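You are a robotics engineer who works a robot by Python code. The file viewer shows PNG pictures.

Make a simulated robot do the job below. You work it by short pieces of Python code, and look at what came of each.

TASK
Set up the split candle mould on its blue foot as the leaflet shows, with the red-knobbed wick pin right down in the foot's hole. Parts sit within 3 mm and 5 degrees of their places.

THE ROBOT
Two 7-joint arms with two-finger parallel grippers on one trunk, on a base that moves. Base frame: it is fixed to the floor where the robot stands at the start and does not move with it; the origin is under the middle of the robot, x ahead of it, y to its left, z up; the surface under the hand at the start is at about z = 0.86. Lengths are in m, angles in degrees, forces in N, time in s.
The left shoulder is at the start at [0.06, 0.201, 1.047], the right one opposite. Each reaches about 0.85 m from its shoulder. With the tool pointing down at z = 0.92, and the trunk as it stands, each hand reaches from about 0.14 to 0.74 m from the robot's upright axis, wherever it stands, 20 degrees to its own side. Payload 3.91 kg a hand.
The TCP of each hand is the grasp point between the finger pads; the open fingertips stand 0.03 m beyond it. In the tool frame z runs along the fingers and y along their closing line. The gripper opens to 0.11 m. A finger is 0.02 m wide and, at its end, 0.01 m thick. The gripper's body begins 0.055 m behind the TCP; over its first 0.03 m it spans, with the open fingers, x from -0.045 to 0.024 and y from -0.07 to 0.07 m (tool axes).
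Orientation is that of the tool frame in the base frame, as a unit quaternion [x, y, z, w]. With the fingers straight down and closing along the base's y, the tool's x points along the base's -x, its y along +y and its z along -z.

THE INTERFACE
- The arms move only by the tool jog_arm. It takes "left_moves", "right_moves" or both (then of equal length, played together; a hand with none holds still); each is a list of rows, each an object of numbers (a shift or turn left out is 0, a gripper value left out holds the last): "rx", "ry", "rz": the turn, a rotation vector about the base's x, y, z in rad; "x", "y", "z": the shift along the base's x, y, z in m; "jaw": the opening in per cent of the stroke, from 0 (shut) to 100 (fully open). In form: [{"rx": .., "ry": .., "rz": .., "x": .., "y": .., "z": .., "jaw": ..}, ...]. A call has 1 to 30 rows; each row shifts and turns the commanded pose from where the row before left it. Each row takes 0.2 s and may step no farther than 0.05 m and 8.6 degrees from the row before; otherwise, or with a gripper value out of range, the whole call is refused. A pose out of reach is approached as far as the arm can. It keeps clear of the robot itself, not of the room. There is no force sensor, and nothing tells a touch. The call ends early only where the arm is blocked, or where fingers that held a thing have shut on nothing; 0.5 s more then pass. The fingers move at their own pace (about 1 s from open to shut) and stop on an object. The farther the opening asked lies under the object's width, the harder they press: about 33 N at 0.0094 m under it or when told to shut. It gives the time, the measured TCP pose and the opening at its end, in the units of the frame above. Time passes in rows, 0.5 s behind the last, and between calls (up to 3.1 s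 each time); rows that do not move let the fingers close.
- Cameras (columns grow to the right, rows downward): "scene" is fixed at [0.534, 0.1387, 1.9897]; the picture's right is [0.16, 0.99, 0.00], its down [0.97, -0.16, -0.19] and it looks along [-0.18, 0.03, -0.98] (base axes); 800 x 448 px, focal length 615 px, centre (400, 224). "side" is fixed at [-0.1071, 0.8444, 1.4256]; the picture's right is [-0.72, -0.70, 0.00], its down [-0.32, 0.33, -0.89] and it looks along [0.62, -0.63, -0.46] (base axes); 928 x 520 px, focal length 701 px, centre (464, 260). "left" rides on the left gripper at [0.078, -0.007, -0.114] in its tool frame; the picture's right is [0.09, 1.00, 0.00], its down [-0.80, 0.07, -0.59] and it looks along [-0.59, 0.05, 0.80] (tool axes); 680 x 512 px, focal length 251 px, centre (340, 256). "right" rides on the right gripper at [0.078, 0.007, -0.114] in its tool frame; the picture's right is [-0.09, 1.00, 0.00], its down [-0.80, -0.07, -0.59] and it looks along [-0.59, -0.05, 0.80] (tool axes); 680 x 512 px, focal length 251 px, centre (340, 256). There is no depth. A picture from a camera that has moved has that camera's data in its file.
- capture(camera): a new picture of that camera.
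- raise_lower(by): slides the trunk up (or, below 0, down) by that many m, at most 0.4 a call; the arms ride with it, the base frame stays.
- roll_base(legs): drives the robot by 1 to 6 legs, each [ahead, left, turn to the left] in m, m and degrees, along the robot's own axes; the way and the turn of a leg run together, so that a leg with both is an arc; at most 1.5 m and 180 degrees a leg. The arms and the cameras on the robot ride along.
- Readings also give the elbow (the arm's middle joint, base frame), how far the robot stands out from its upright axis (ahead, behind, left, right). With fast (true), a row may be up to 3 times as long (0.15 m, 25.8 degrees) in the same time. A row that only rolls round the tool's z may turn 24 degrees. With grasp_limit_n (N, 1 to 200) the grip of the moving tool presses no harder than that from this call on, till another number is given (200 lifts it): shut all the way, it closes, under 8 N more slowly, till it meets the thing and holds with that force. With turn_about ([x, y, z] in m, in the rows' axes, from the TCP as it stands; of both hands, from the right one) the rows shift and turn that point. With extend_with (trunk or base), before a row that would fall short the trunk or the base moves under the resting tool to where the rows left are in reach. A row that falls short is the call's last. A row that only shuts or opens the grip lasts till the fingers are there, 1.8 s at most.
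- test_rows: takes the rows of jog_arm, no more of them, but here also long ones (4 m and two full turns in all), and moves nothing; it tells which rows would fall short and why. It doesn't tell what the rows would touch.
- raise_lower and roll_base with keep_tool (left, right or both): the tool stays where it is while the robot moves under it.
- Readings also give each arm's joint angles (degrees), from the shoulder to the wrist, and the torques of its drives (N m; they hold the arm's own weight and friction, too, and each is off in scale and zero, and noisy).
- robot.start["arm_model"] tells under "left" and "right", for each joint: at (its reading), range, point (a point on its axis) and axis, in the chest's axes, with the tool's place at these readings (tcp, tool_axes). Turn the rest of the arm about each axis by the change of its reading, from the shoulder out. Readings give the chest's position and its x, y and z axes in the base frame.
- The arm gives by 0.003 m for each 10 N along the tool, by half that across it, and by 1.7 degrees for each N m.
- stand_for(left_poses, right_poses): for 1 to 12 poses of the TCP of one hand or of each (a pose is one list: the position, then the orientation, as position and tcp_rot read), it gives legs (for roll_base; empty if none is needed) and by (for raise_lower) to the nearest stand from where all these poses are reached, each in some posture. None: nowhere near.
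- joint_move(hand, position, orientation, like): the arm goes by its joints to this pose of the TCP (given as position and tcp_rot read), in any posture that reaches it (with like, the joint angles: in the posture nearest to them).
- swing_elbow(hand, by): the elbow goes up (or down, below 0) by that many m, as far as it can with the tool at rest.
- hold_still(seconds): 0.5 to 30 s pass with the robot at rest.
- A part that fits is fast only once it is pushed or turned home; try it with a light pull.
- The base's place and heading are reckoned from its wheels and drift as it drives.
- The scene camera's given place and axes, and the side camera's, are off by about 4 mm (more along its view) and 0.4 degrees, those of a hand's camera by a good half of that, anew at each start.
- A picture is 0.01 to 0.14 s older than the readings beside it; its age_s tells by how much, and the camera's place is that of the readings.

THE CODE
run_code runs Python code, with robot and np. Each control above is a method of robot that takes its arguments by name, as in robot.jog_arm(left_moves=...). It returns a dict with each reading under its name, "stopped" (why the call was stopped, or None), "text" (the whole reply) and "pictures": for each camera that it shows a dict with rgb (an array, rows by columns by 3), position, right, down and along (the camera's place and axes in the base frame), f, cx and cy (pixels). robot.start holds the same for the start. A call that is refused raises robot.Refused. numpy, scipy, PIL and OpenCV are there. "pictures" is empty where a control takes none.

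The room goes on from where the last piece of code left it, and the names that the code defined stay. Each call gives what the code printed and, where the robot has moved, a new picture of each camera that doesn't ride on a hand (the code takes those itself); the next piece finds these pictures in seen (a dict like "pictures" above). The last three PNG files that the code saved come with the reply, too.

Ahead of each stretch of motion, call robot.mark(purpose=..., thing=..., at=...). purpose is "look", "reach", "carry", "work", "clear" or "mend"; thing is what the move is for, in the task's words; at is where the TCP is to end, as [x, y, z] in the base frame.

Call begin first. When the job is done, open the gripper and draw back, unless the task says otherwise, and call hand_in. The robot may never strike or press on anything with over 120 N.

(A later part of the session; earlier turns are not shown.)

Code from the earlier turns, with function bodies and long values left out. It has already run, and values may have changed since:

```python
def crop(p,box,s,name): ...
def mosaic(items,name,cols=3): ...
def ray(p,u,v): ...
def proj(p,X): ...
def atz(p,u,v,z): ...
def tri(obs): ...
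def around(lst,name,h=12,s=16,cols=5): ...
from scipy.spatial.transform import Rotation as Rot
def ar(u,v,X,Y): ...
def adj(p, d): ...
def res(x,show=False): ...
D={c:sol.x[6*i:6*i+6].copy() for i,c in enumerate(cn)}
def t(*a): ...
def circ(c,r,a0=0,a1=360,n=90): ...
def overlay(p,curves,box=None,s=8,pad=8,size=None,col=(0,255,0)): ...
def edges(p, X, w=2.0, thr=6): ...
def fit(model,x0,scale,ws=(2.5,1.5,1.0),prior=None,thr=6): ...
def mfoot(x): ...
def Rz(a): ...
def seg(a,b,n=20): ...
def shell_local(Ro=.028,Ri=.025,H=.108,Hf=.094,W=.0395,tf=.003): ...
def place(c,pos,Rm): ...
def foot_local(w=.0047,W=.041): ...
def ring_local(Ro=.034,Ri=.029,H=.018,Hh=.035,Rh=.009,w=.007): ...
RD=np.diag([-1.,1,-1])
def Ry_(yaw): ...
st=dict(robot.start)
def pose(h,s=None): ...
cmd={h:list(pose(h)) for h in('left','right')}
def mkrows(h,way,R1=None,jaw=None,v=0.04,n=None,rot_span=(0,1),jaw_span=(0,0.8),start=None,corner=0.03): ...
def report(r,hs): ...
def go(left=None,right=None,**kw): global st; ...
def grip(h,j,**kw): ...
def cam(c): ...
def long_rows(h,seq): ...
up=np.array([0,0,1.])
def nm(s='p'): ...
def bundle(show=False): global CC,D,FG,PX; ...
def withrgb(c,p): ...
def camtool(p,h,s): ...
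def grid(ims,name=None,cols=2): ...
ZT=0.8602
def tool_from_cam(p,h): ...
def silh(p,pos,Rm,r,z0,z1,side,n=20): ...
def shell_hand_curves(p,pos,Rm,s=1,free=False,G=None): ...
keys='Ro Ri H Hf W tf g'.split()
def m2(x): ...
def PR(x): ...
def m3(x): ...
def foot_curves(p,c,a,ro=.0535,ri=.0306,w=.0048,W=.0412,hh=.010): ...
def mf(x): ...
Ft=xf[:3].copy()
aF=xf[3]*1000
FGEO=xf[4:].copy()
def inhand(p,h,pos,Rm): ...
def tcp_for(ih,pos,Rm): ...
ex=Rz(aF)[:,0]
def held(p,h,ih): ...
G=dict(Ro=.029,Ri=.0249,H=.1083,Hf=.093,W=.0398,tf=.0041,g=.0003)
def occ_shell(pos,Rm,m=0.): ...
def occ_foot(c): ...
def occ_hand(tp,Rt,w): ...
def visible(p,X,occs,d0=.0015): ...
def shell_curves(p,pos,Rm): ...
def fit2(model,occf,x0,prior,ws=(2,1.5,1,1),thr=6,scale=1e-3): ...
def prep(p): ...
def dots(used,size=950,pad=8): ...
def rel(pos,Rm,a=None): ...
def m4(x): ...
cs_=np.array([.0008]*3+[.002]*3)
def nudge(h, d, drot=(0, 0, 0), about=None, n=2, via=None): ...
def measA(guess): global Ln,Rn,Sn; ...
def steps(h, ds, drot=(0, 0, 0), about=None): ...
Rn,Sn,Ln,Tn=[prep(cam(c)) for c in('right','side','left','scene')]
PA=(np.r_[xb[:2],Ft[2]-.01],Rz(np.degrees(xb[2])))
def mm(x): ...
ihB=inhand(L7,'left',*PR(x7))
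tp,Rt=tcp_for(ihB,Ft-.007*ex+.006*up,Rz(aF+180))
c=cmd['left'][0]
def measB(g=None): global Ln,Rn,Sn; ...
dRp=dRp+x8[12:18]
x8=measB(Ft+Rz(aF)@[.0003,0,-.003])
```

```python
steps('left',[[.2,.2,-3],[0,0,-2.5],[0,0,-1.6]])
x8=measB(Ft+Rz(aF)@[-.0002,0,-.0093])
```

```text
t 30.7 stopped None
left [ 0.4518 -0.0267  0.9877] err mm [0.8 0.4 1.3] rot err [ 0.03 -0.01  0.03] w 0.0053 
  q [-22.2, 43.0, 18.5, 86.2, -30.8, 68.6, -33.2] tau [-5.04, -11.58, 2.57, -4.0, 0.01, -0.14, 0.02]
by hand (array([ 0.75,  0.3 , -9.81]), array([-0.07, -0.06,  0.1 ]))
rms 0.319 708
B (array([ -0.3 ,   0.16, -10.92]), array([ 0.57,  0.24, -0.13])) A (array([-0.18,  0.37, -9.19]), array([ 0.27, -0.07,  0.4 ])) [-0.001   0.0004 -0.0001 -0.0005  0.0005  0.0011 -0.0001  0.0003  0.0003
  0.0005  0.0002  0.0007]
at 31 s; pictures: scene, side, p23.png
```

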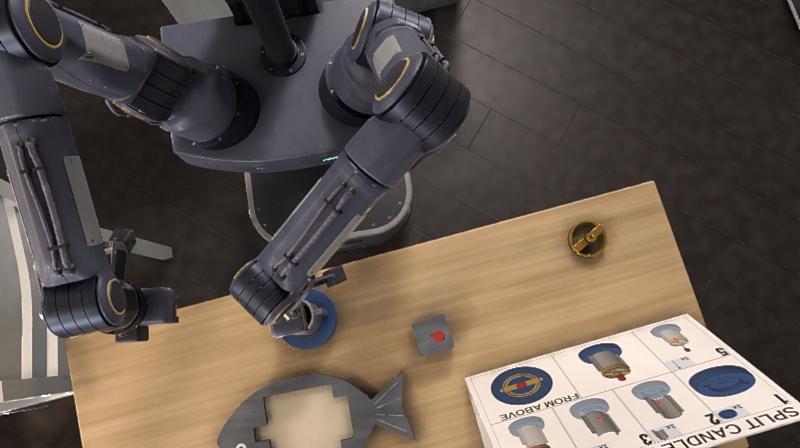

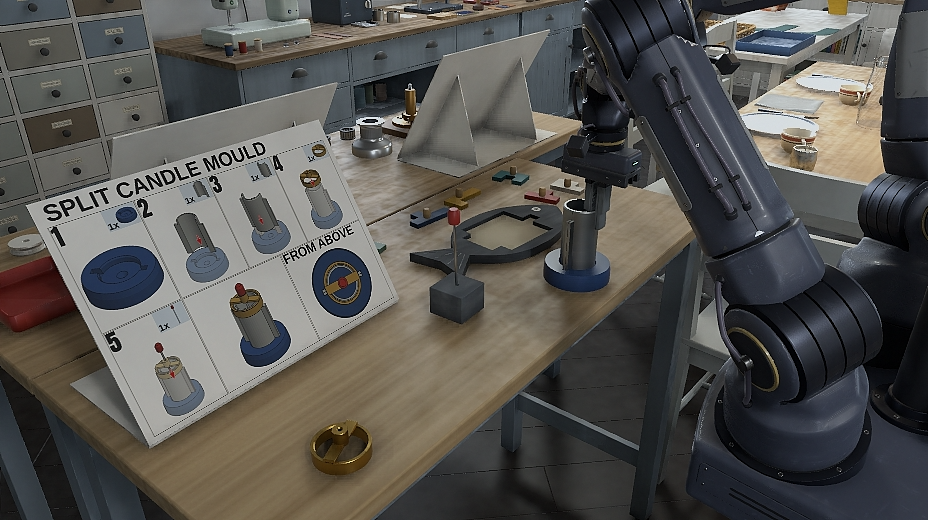

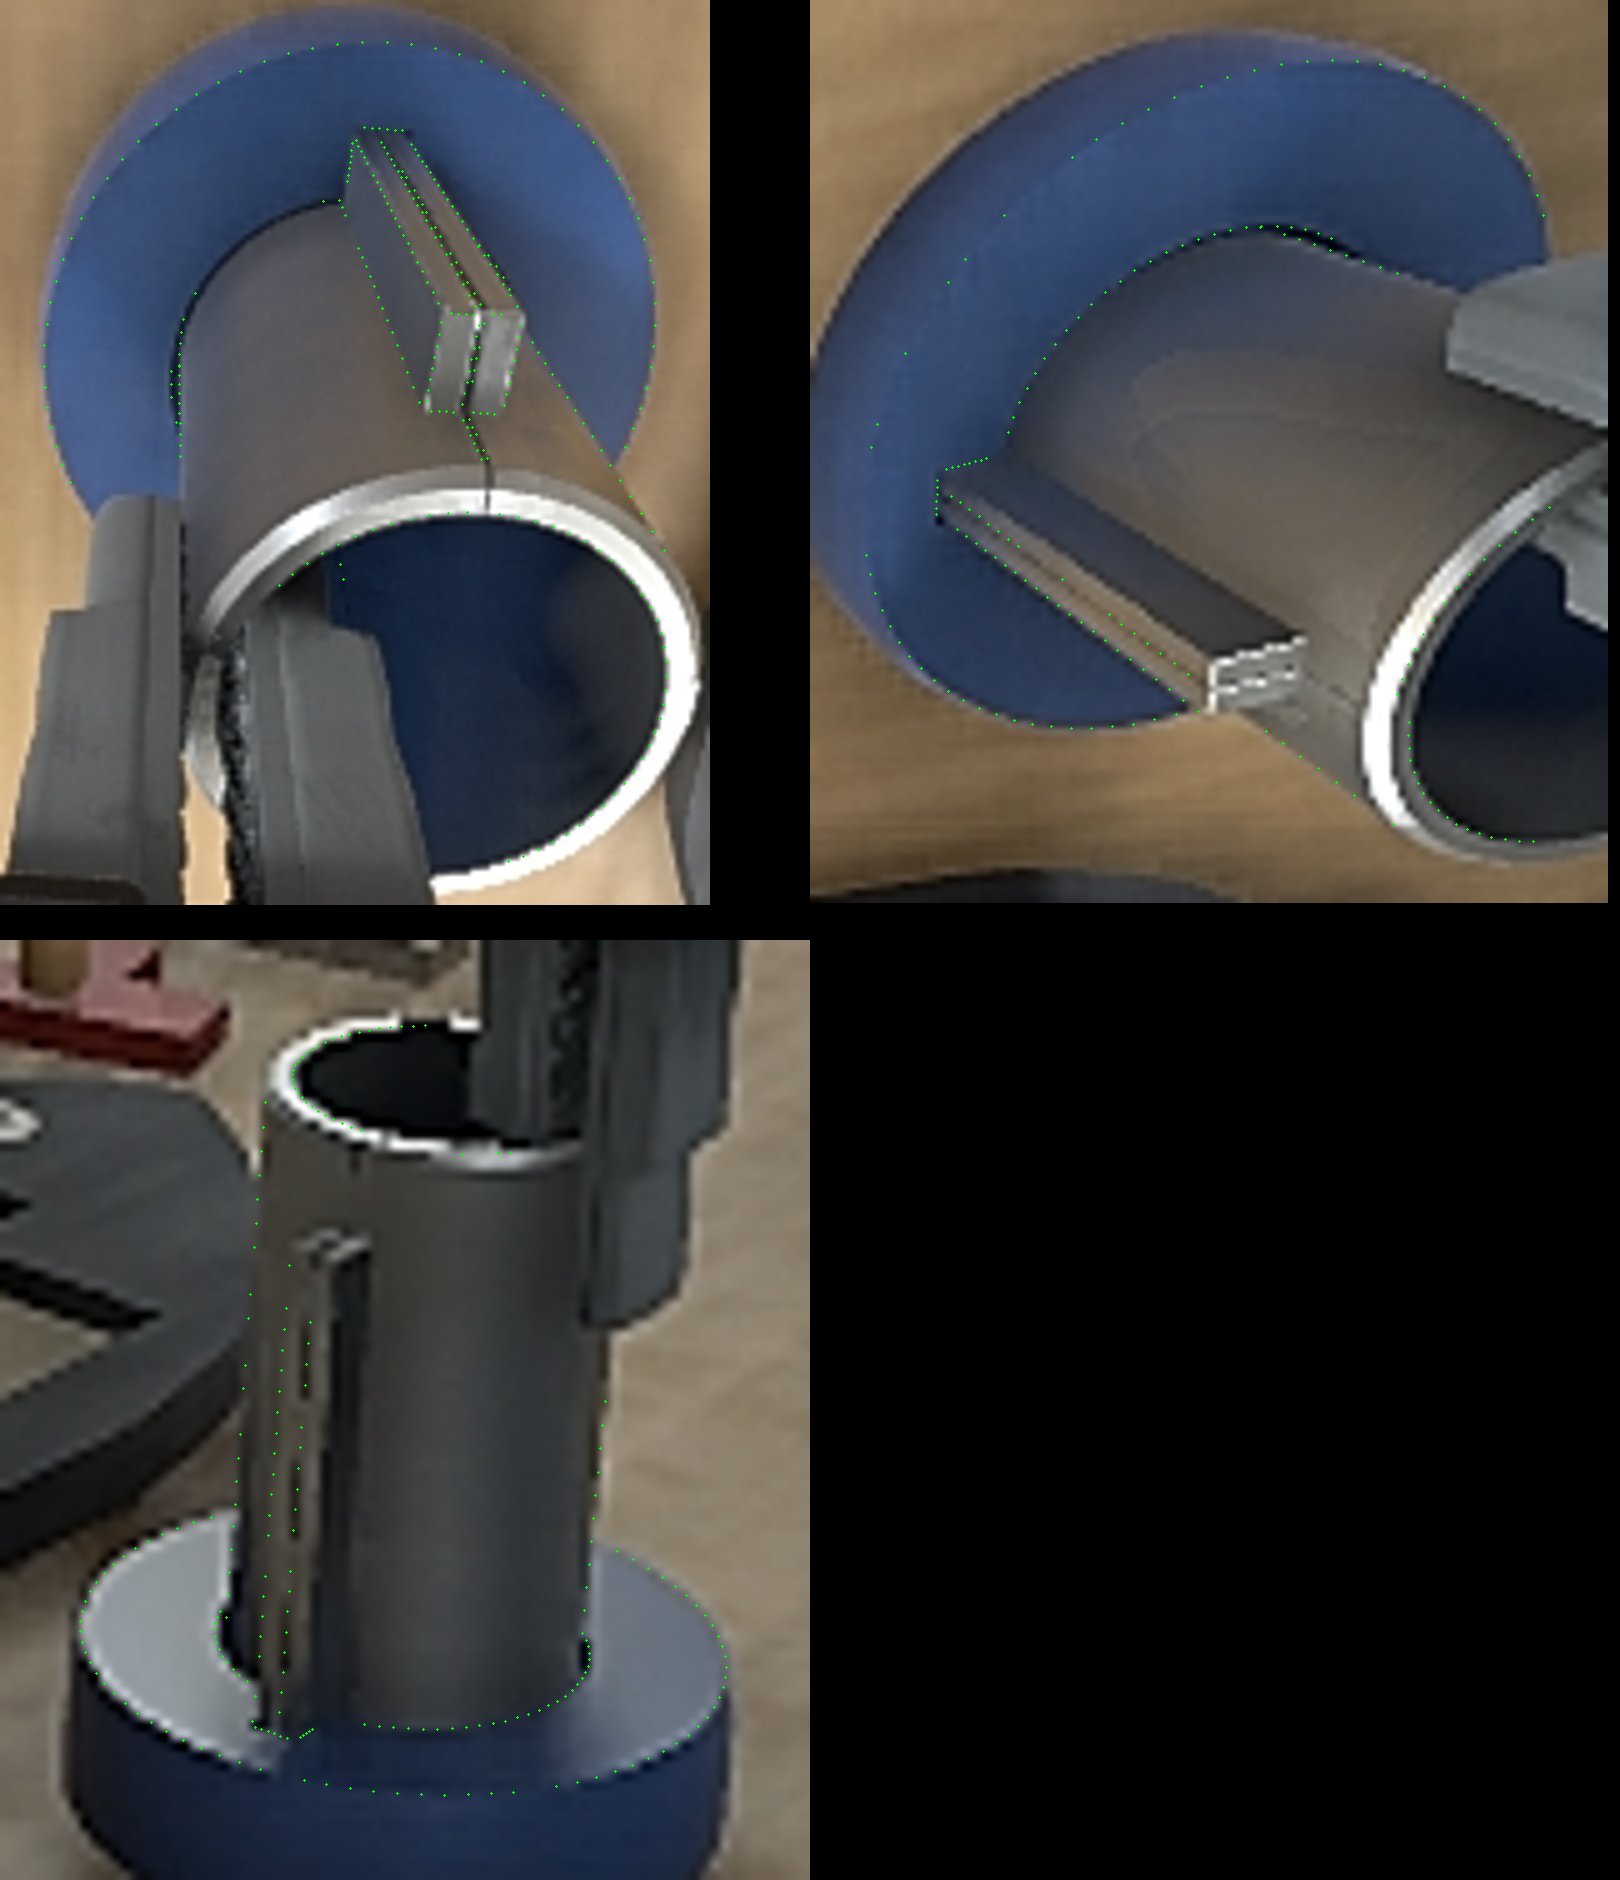

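```python
RG_=dict(Ro=.034,Ri=.030,H=.017,Hh=.0335,Rh=.009,w=.007,Hb=.019)
rk=list(RG_)
def ring_curves(p,pos,Rm,g=None):
    Ro,Ri,H,Hh,Rh,w,Hb=g if g is not None else [RG_[k] for k in rk]
    cl=Rm.T@(p['position']-pos);a=np.degrees(np.arctan2(cl[1],cl[0]));b=np.degrees(np.arccos(min(1,Ro/np.hypot(*cl[:2]))))
    c=[circ([0,0,0],Ro,a-b,a+b,40),circ([0,0,H-.0005],Ro,a+b,a+360-b,50),circ([0,0,H-.0005],Ri,a-b,a+b,40),circ([0,0,Hh],Rh,n=30)]
    for s in(1,-1):
        for t_ in (1,-1): c.append(seg([s*w,t_*.010,Hb],[s*w,t_*.029,Hb],12))
    return [x@Rm.T+pos for x in c]+[silh(p,pos,Rm,Rh,Hb+.002,Hh-.002,s,6) for s in(1,-1)]+[silh(p,pos,Rm,Ro,.002,H-.002,s,6) for s in(1,-1)]
def occ_ring(pos,Rm,g=None):
    Ro,Ri,H,Hh,Rh,w,Hb=g if g is not None else [RG_[k] for k in rk]
    def f(X):
        Y=(X-pos)@Rm;r=np.hypot(Y[...,0],Y[...,1]);z=Y[...,2];m=.0003
        return ((r<Ro-m)&(r>Ri+m)&(z>m)&(z<H-.001))|((r<Rh-m)&(z>H)&(z<Hh-m))|((np.abs(Y[...,0])<w-m)&(r<Ro)&(z>H-.001)&(z<Hb-m))
    return f
g0=np.array([RG_[k] for k in rk]);Tn=prep(cam('scene'));cs=[Tn,Sn,prep(CC['L'])]
xr,sd,used=fit2(lambda x:[(p,c) for p in cs for c in ring_curves(p,np.r_[x[:2],ZT-.0005],Rz(np.degrees(x[2])),x[3:])],lambda x:[occ_ring(np.r_[x[:2],ZT-.0005],Rz(np.degrees(x[2])),x[3:])],np.r_[PX['hub'][:2],np.radians(30),g0],lambda x:.6*(x[3:]-g0)/.002)
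print(xr*1e3,np.degrees(xr[2]));G0=np.r_[xr[:2],ZT];aG=np.degrees(xr[2]);RG_=dict(zip(rk,xr[3:]))
gG=G0+.0335*up
robot.mark(purpose='clear',thing='second mould half',at=(cmd['left'][0]+.05*up).tolist())
grip('left',20)
go(left=mkrows('left',[cmd['left'][0]+.05*up],n=2))
robot.mark(purpose='reach',thing='brass ring',at=gG.tolist())
c=cmd['left'][0]
go(left=mkrows('left',[c+[0,.03,.02],gG+[0,-.02,.13],gG+.045*up],Ry_(aG-90),jaw=82,jaw_span=(.3,1),v=.047))
L9,S9,Rn=[prep(cam(c)) for c in('left','side','right')]
grid([overlay(L9,ring_curves(L9,G0,Rz(aG)),size=950,pad=50),overlay(S9,ring_curves(S9,G0,Rz(aG)),size=950,pad=30)]);crop(Rn,(430,80,640,240),5,nm())
```

```text
rms 0.432 527
[418.6923 503.8303 539.7426  34.3936  30.5058  14.9519  33.2655   8.9437
   7.2636  18.918 ] 30.924973672620613
t 31.5 stopped None
left [ 0.4503 -0.029   0.9855] err mm [-0.7 -1.9 -0.9] rot err [0.1  0.08 0.03] w 0.022 
  q [-22.2, 43.2, 18.4, 86.2, -30.9, 68.4, -33.1] tau [-5.0, -14.37, 3.35, -4.35, 0.02, 0.0, 0.0]
t 32.5 stopped None
left [ 0.4495 -0.0273  1.0382] err mm [-1.5 -0.2  1.8] rot err [0.02 0.15 0.03] w 0.022 
  q [-23.5, 39.8, 19.7, 81.9, -28.7, 76.0, -34.7] tau [-4.91, -13.07, 3.07, -4.89, 0.0, -0.02, 0.02]
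t 37.2 stopped None
left [0.4201 0.5031 0.9411] err mm [ 1.4 -0.7  2.4] rot err [-0.14  0.21 -0.1 ] w 0.0905 
  q [34.5, 25.5, -0.5, 85.0, -18.7, 59.3, -85.9] tau [-3.38, -14.56, 1.85, -4.43, 0.06, -0.08, -0.06]
at 37 s; pictures: scene, side, p24.png, p25.png
```

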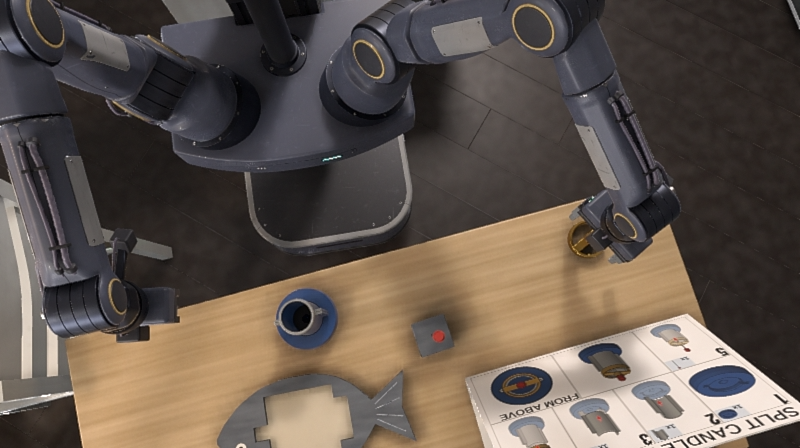

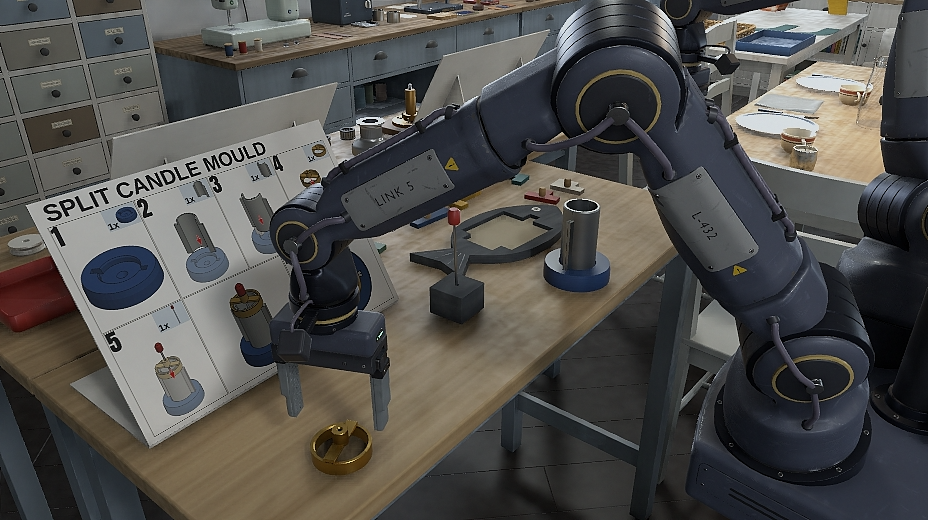

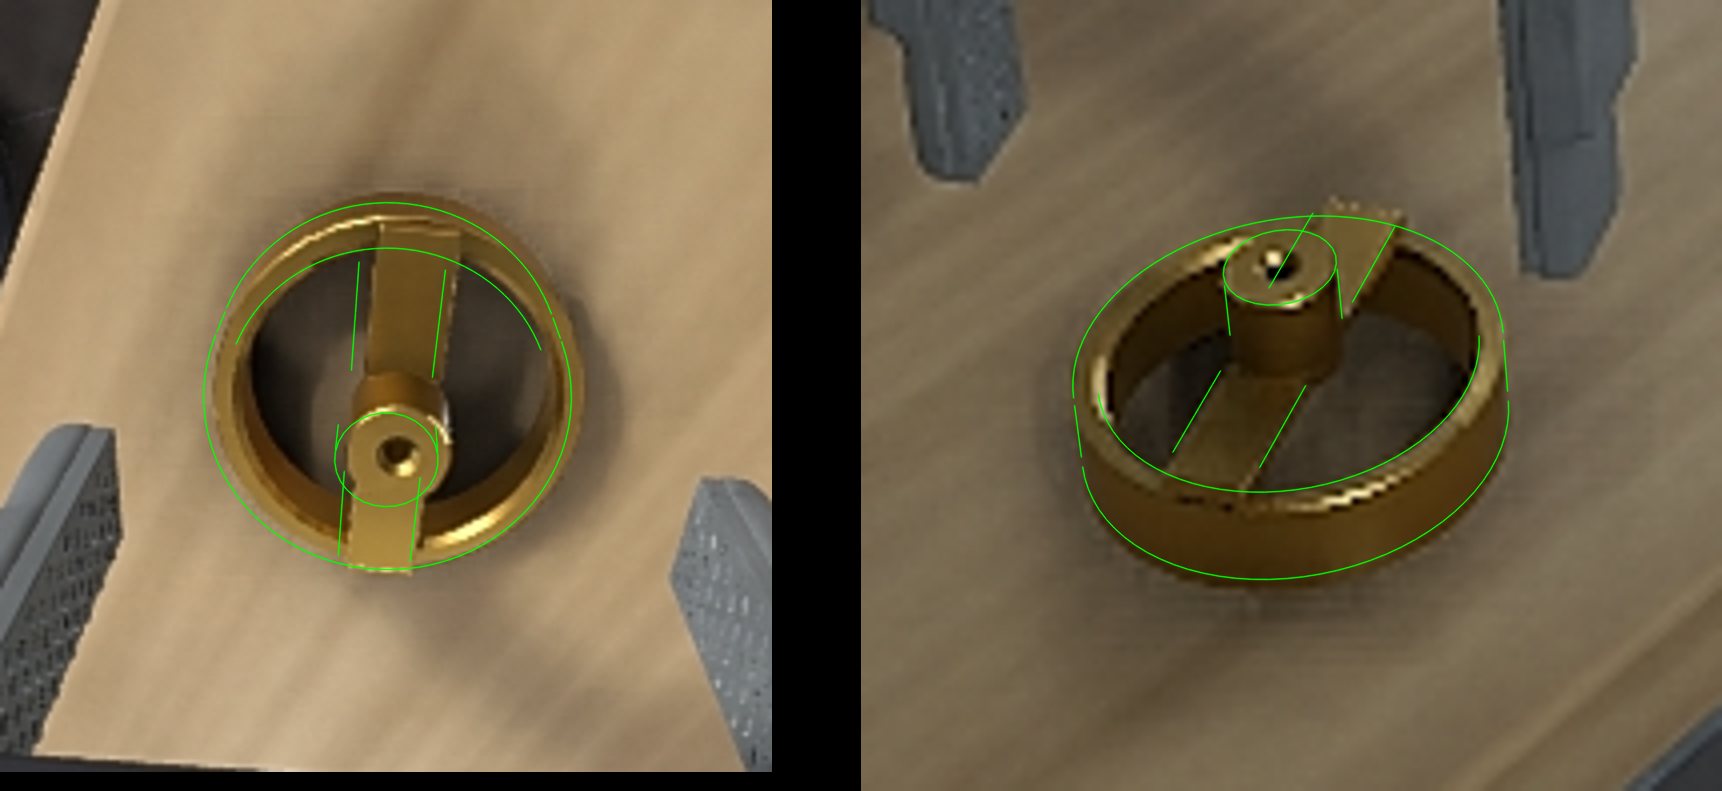

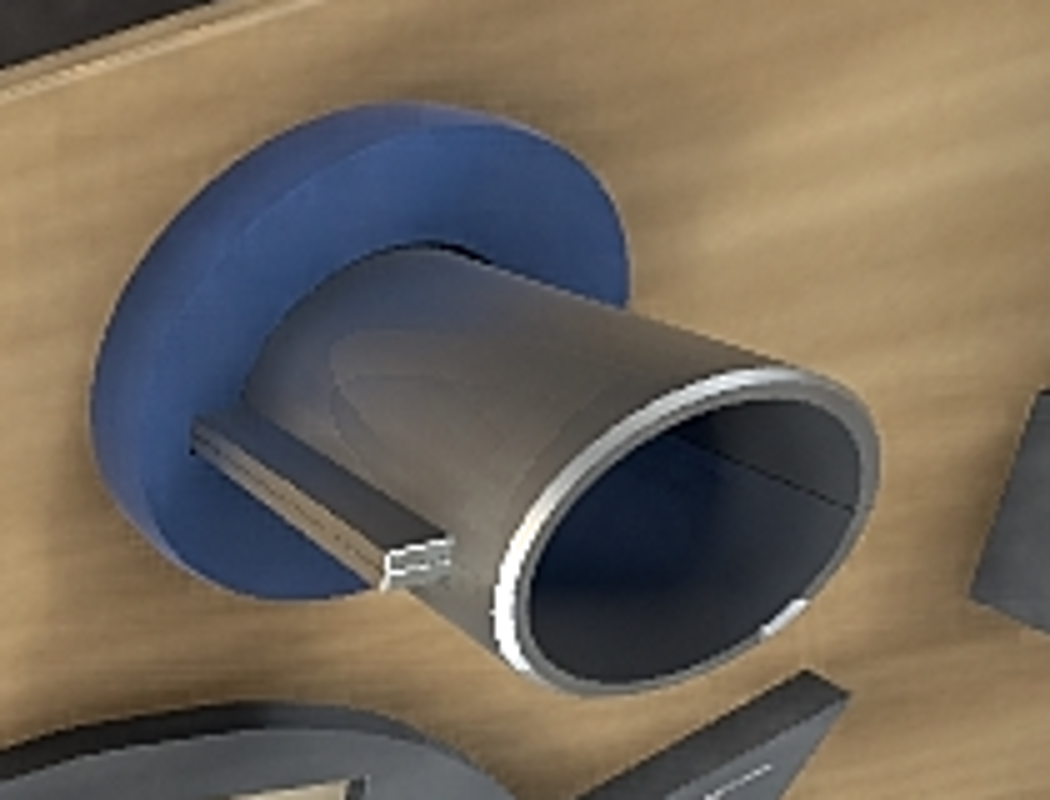

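```python
D['L']=D['L']+np.array([-.0012,.0005,.0005,-.0003,.0007,.0007])
L9=prep(cam('left'));tl=tool_from_cam(L9,'left');print(tl[0]-cmd['left'][0])
g0=np.array([.0345,.030,.016,.034,.009,.007,.019])
def mm(x): return [(p,c) for p in [adj(L9,x[11:17]),S9,Tn,CC['L']] for c in ring_curves(p,x[:3],Rz(np.degrees(x[3])),x[4:11])]
xr,sd,used=fit2(mm,lambda x:[occ_ring(x[:3],Rz(np.degrees(x[3])),x[4:11])],np.r_[G0+[0,.0008,-.001],np.radians(aG),g0,np.zeros(6)],lambda x:.6*np.r_[(x[4:11]-g0)/.002,x[11:]/cs_],ws=(2.5,2,1.5,1,1))
print(xr*1e3,np.degrees(xr[3]));grid(dots(used,size=800))
L9c=adj(L9,xr[11:]);print('cam shift',L9c['position']-L9['position'])
w=st['left_width']
print([np.round(proj(L9,tl[0]+tl[1]@[sx*.0096,sy*(w/2+.0005),.0296])[0],1) for sy in(-1,1) for sx in(1,-1)])
crop(L9,(250,135,450,265),8,nm())
```

```text
[ 0.0022  0.0004 -0.0004]
rms 0.392 718
[418.6388 503.8306 858.1872 525.6833  34.6185  29.705   16.0561  34.8846
   9.069    7.1334  20.228   -0.9191   0.0462   0.2541  -0.2448  -0.6073
  -0.4559] 30.11943172600016
cam shift [-0.0006 -0.0007 -0.0002]
[array([272.3, 203.9]), array([274.3, 230.8]), array([418.7, 216.2]), array([410.9, 241.6])]
at 37 s; pictures: p26.png, p27.png
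```

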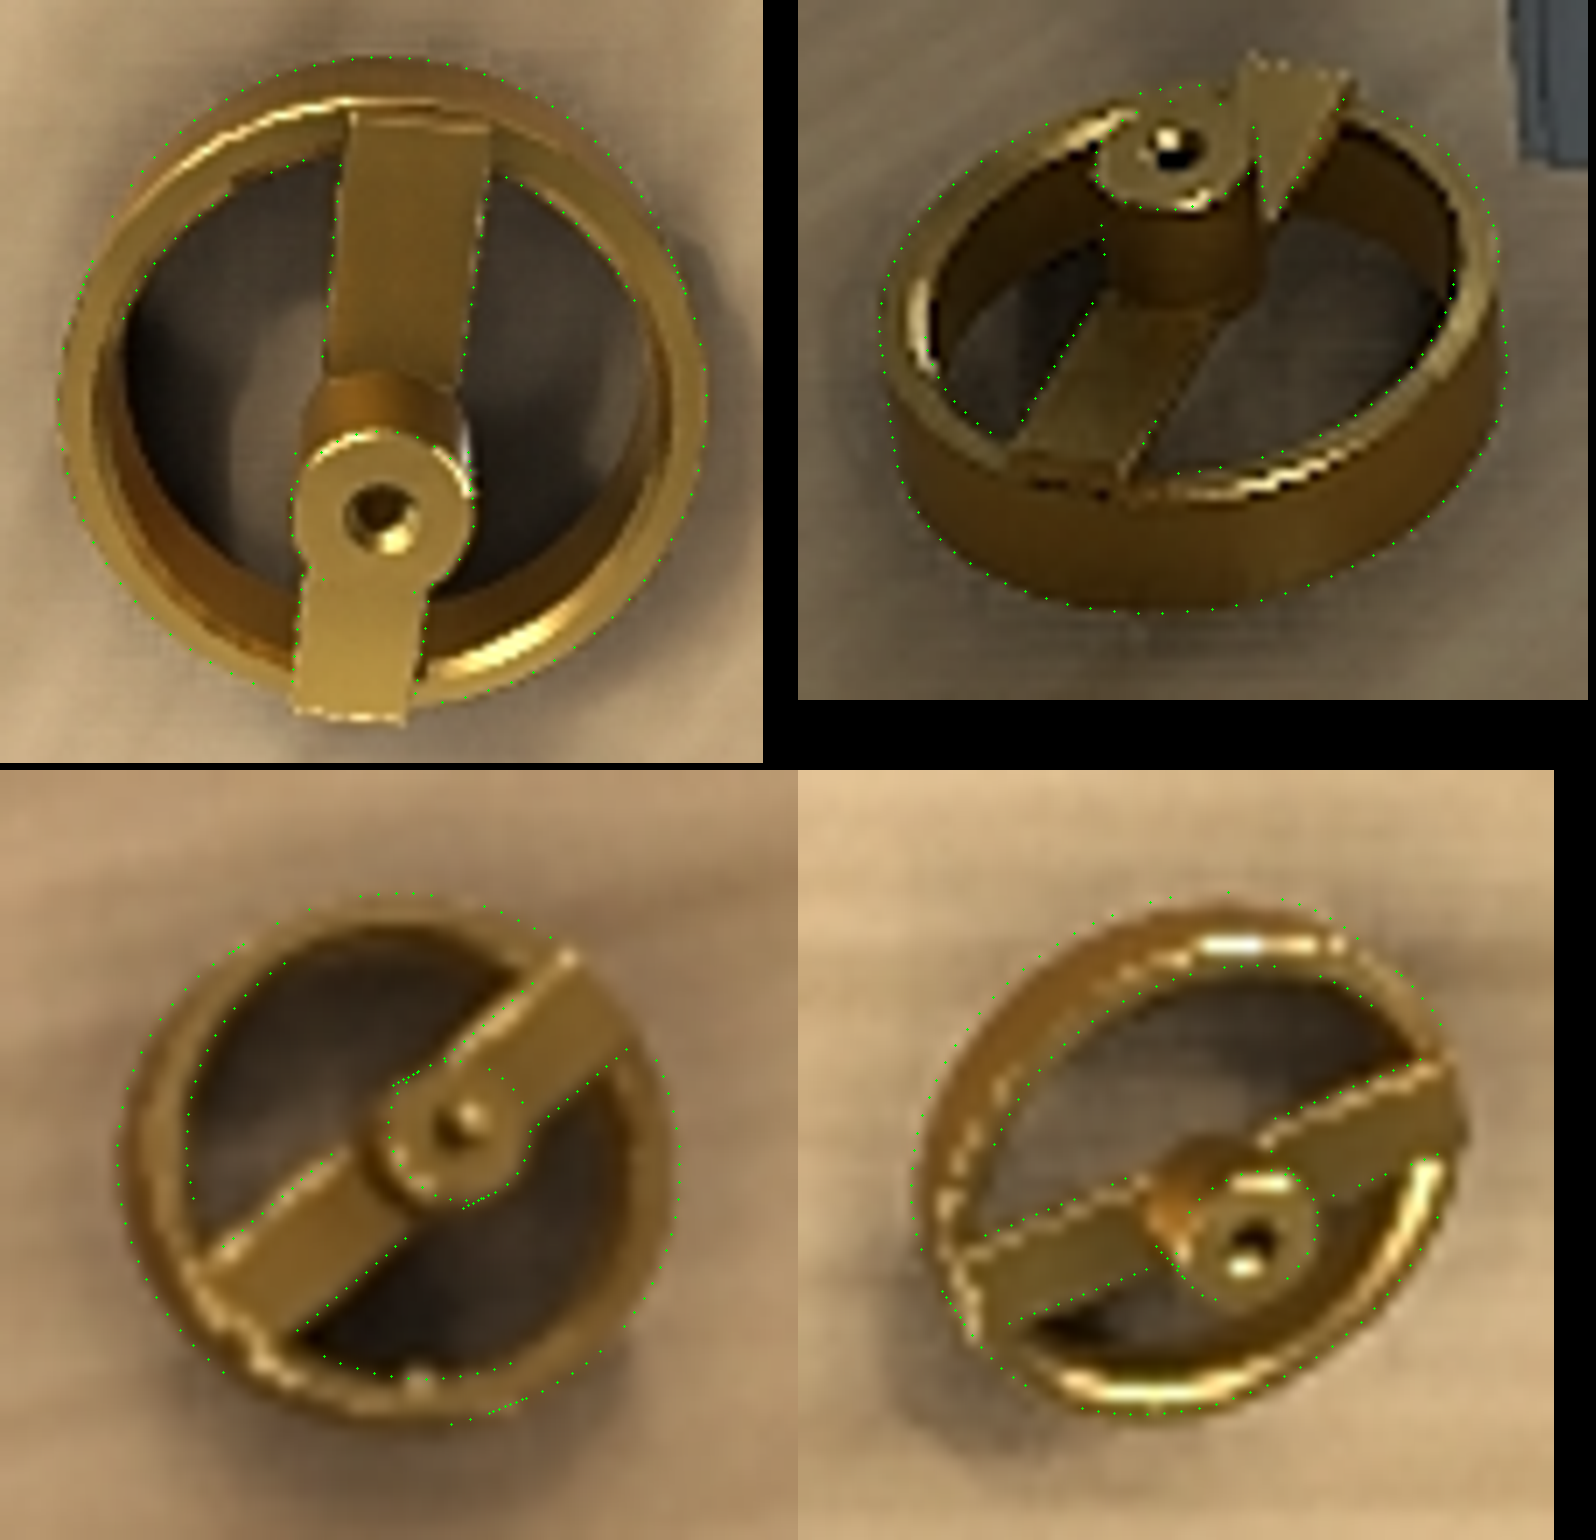

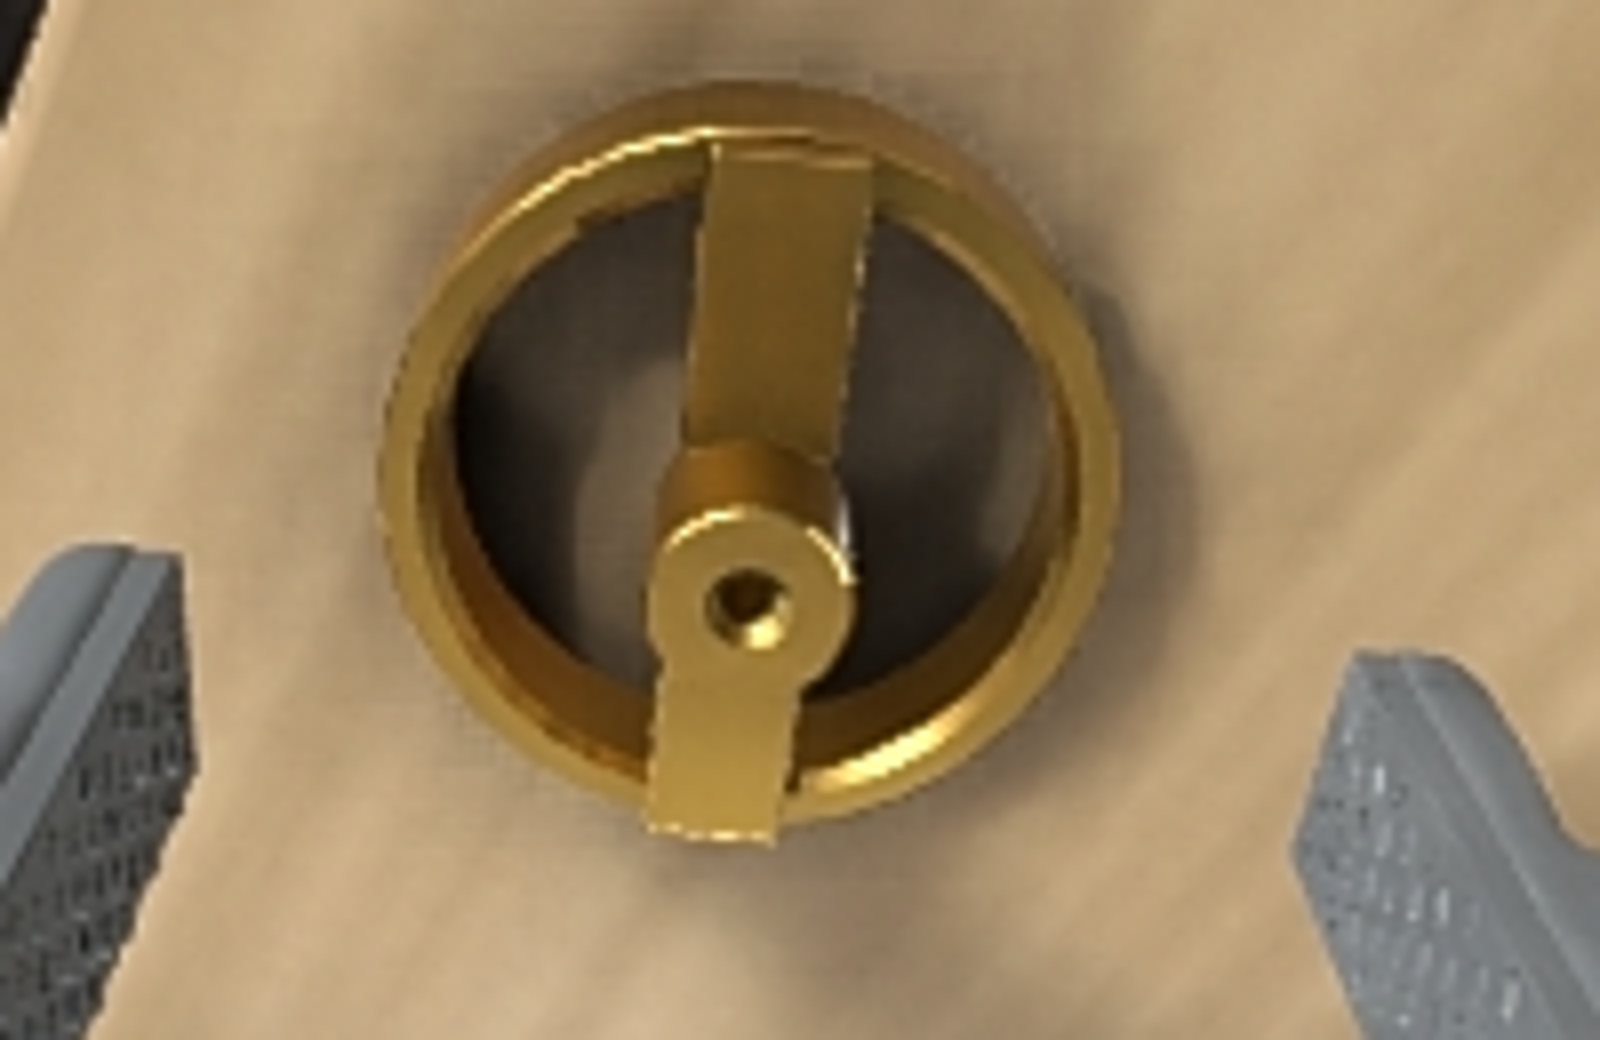

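```python
RG_=dict(zip(rk,xr[4:11]));G0=xr[:3].copy();aG=np.degrees(xr[3])
cmd['left'][0]=tl[0]+L9c['position']-L9['position']
go(left=mkrows('left',[G0+[.0007,0,.0335]],Ry_(aG-90),v=.02))
def fitring(p,x0,ws=(3,2.5,2,1.5,1,1)):
    tl=tool_from_cam(p,'left')
    return fit2(lambda x:[(p,c) for c in ring_curves(p,*PR(x))],lambda x:[occ_ring(*PR(x)),occ_hand(*tl,st['left_width'])],x0,lambda x:.6*np.r_[(x[2]-x0[2])/.001,x[3:5]/.01],ws=ws)
L10=prep(cam('left'));x,sd,used=fitring(L10,np.r_[G0,0,0,np.radians(aG)]);o=inhand(L10,'left',*PR(x))[0];print(o);ims=dots(used,pad=25)
if np.linalg.norm(o[:2])<.003 and sum(len(u[1]) for u in used)>130:
    grip('left',0,grasp_limit_n=25)
    L11=prep(cam('left'));x,sd,used=fitring(L11,x);ihG=inhand(L11,'left',*PR(x));print(ihG);ims+=dots(used,pad=25)
grid(ims)
```

```text
t 38.5 stopped None
left [0.4178 0.5049 0.8922] err mm [-1.5  1.1  0.5] rot err [-0.24  0.27  0.29] w 0.0905 
  q [36.0, 29.8, -1.1, 87.1, -19.4, 52.6, -86.2] tau [-3.83, -15.83, 2.01, -4.0, 0.04, -0.05, -0.05]
rms 0.333 185
[-0.0009  0.0005  0.0323]
t 39.8 stopped None
left [0.4179 0.5033 0.8922] err mm [-1.4 -0.5  0.5] rot err [0.   0.   0.29] w 0.0684 
  q [35.8, 29.6, -1.2, 87.7, -19.6, 52.0, -85.9] tau [-3.49, -14.8, 2.01, -3.63, 0.08, 0.1, -0.04]
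rms 0.303 179
(array([-0.    ,  0.0003,  0.0318]), array([[-0.0064,  1.    ,  0.0013],
       [ 1.    ,  0.0064, -0.0067],
       [-0.0067,  0.0013, -1.    ]]))
at 40 s; pictures: scene, side, p28.png
```

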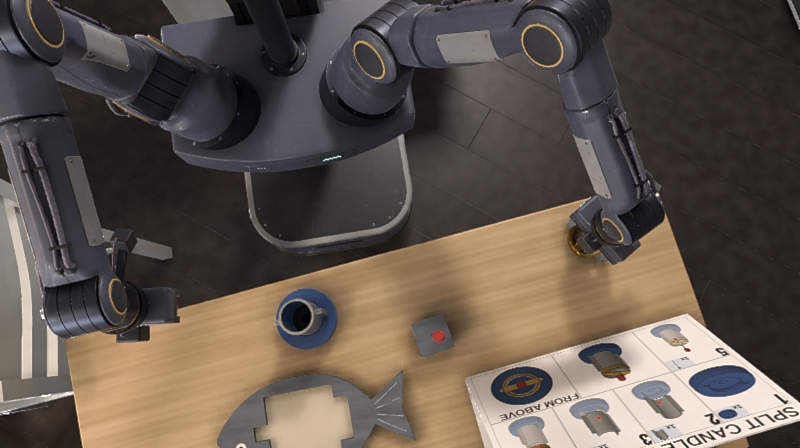

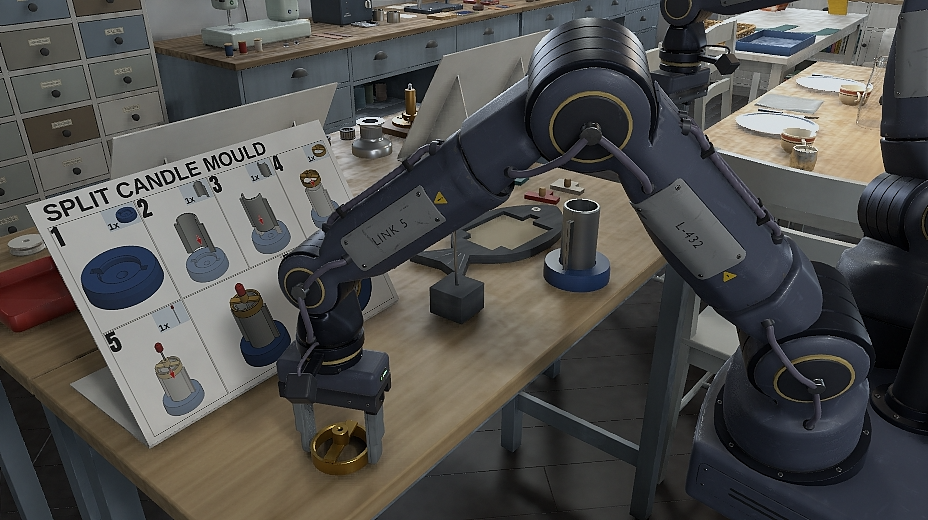

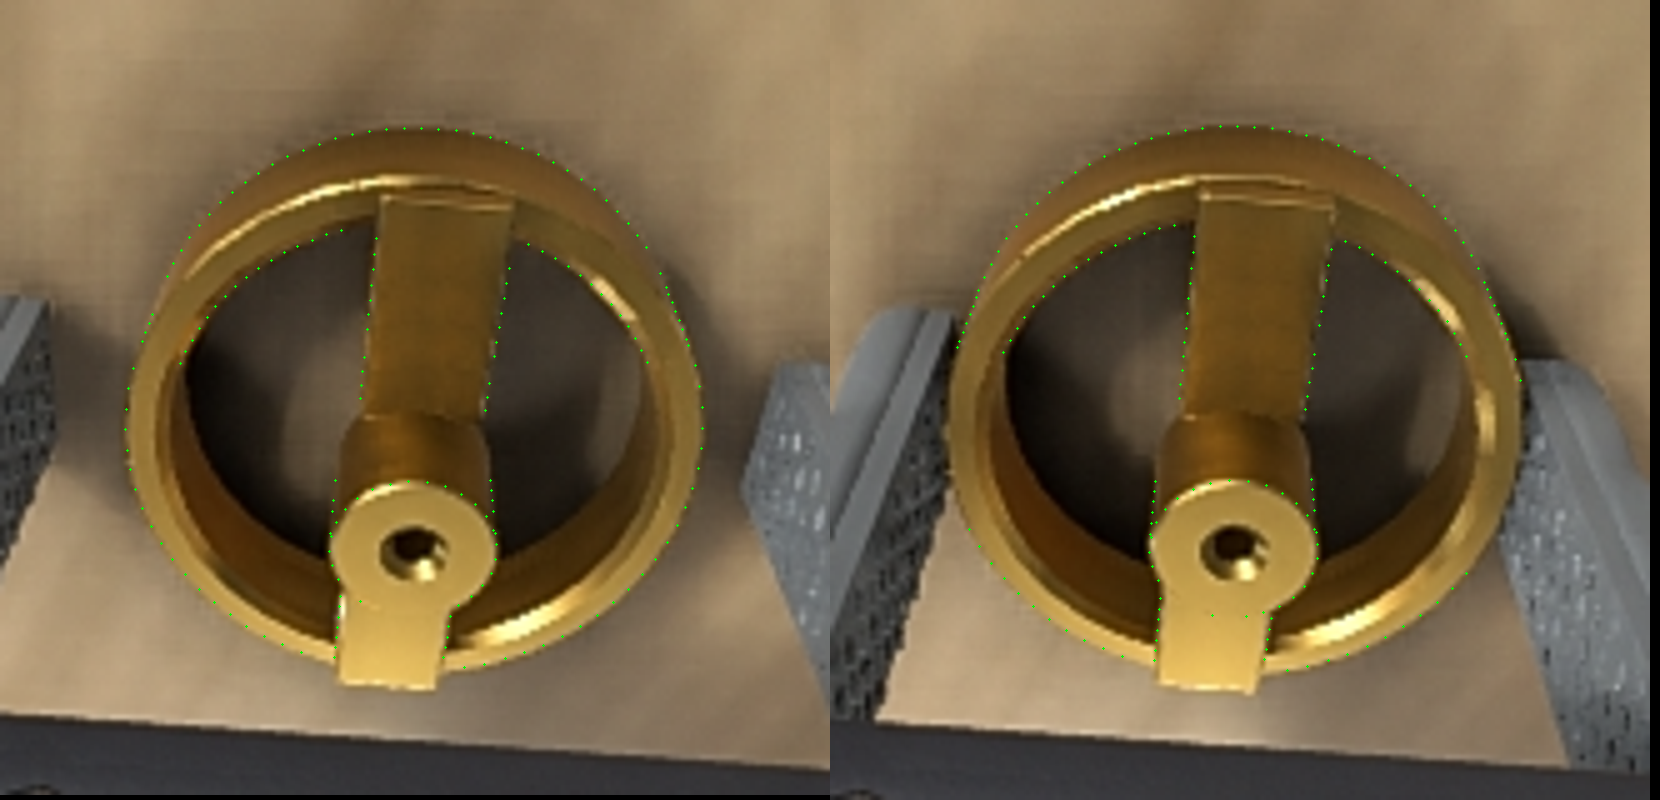

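```python
ihG=(ihG[0],Rz(.2)@np.array([[0,1,0],[1,0,0],[0,0,-1.]]))
Mtop=Ft+.0995*up
tp,Rt=tcp_for(ihG,Mtop+.008*up,Rz(aF));print(tp,Rot.from_matrix(Rt@RD).as_euler('xyz',degrees=True))
robot.mark(purpose='carry',thing='brass ring',at=(tp-.024*up).tolist())
c=cmd['left'][0]
go(left=mkrows('left',[c+.09*up,[.43,.2,tp[2]+.03],tp+.03*up,tp],Rt,rot_span=(.1,.85),v=.047))
PS=[(Ft-.0095*up-.0002*ex,Rz(aF)),(Ft-.0095*up,Rz(aF+180))]
def measG(g=None,ws=(2.5,2,1.5,1,1)):
    global Rn,Sn,Ln
    Rn,Sn,Ln=[prep(cam(c)) for c in('right','side','left')]
    def sh(x): return [(q+np.r_[x[18:20],0],M) for q,M in PS]
    def mm(x): return [(p,c) for p in [adj(Ln,x[6:12]),adj(Rn,dRp+x[12:18]),Sn] for c in foot_curves(p,Ft,aF,*FGEO)[:3]+ring_curves(p,*PR(x))+sum([shell_curves(p,*q) for q in sh(x)],[])]
    hp,hR=held(Ln,'left',ihG);print('by hand',rel(hp-.0995*up,hR))
    x,sd,used=fit2(mm,lambda x:[occ_shell(*q,-.0002) for q in sh(x)]+[occ_ring(*PR(x)),occ_foot(Ft),occ_hand(*tool_from_cam(Ln,'left'),st['left_width'])],np.r_[hp if g is None else g,0,0,np.radians(aF),np.zeros(14)],lambda x:.6*np.r_[x[6:18]/np.tile(cs_,2),x[18:]/.0005,x[3:5]/.02],ws=ws)
    print('ring',rel(x[:3]-.0995*up,PR(x)[1]),'sd',sd[:3]*1e3,x[6:]);grid(dots(used),cols=2);return x
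x9=measG()
```

```text
[ 0.478  -0.0249  1.0265] [  0.       0.     -84.2536]
t 44.8 stopped None
left [ 0.4784 -0.0256  1.0262] err mm [ 0.4 -0.7 -0.3] rot err [0.16 0.01 0.17] w 0.0684 
  q [-22.5, 43.5, 18.6, 77.3, -29.6, 76.2, -35.4] tau [-5.01, -15.71, 3.18, -5.16, -0.06, -0.06, -0.06]
by hand (array([-1.45, -0.68,  9.21]), array([0.2 , 0.05, 0.02]))
rms 0.334 1095
ring (array([-0.81,  0.21,  8.02]), array([ 0.34, -0.48,  0.01])) sd [0.1258 0.1412 0.134 ] [ 0.0005 -0.0014  0.0005 -0.0002  0.0012  0.0005 -0.0008 -0.0002  0.001
  0.001  -0.0012 -0.0001 -0.0002 -0.0002]
at 45 s; pictures: scene, side, p29.png
```

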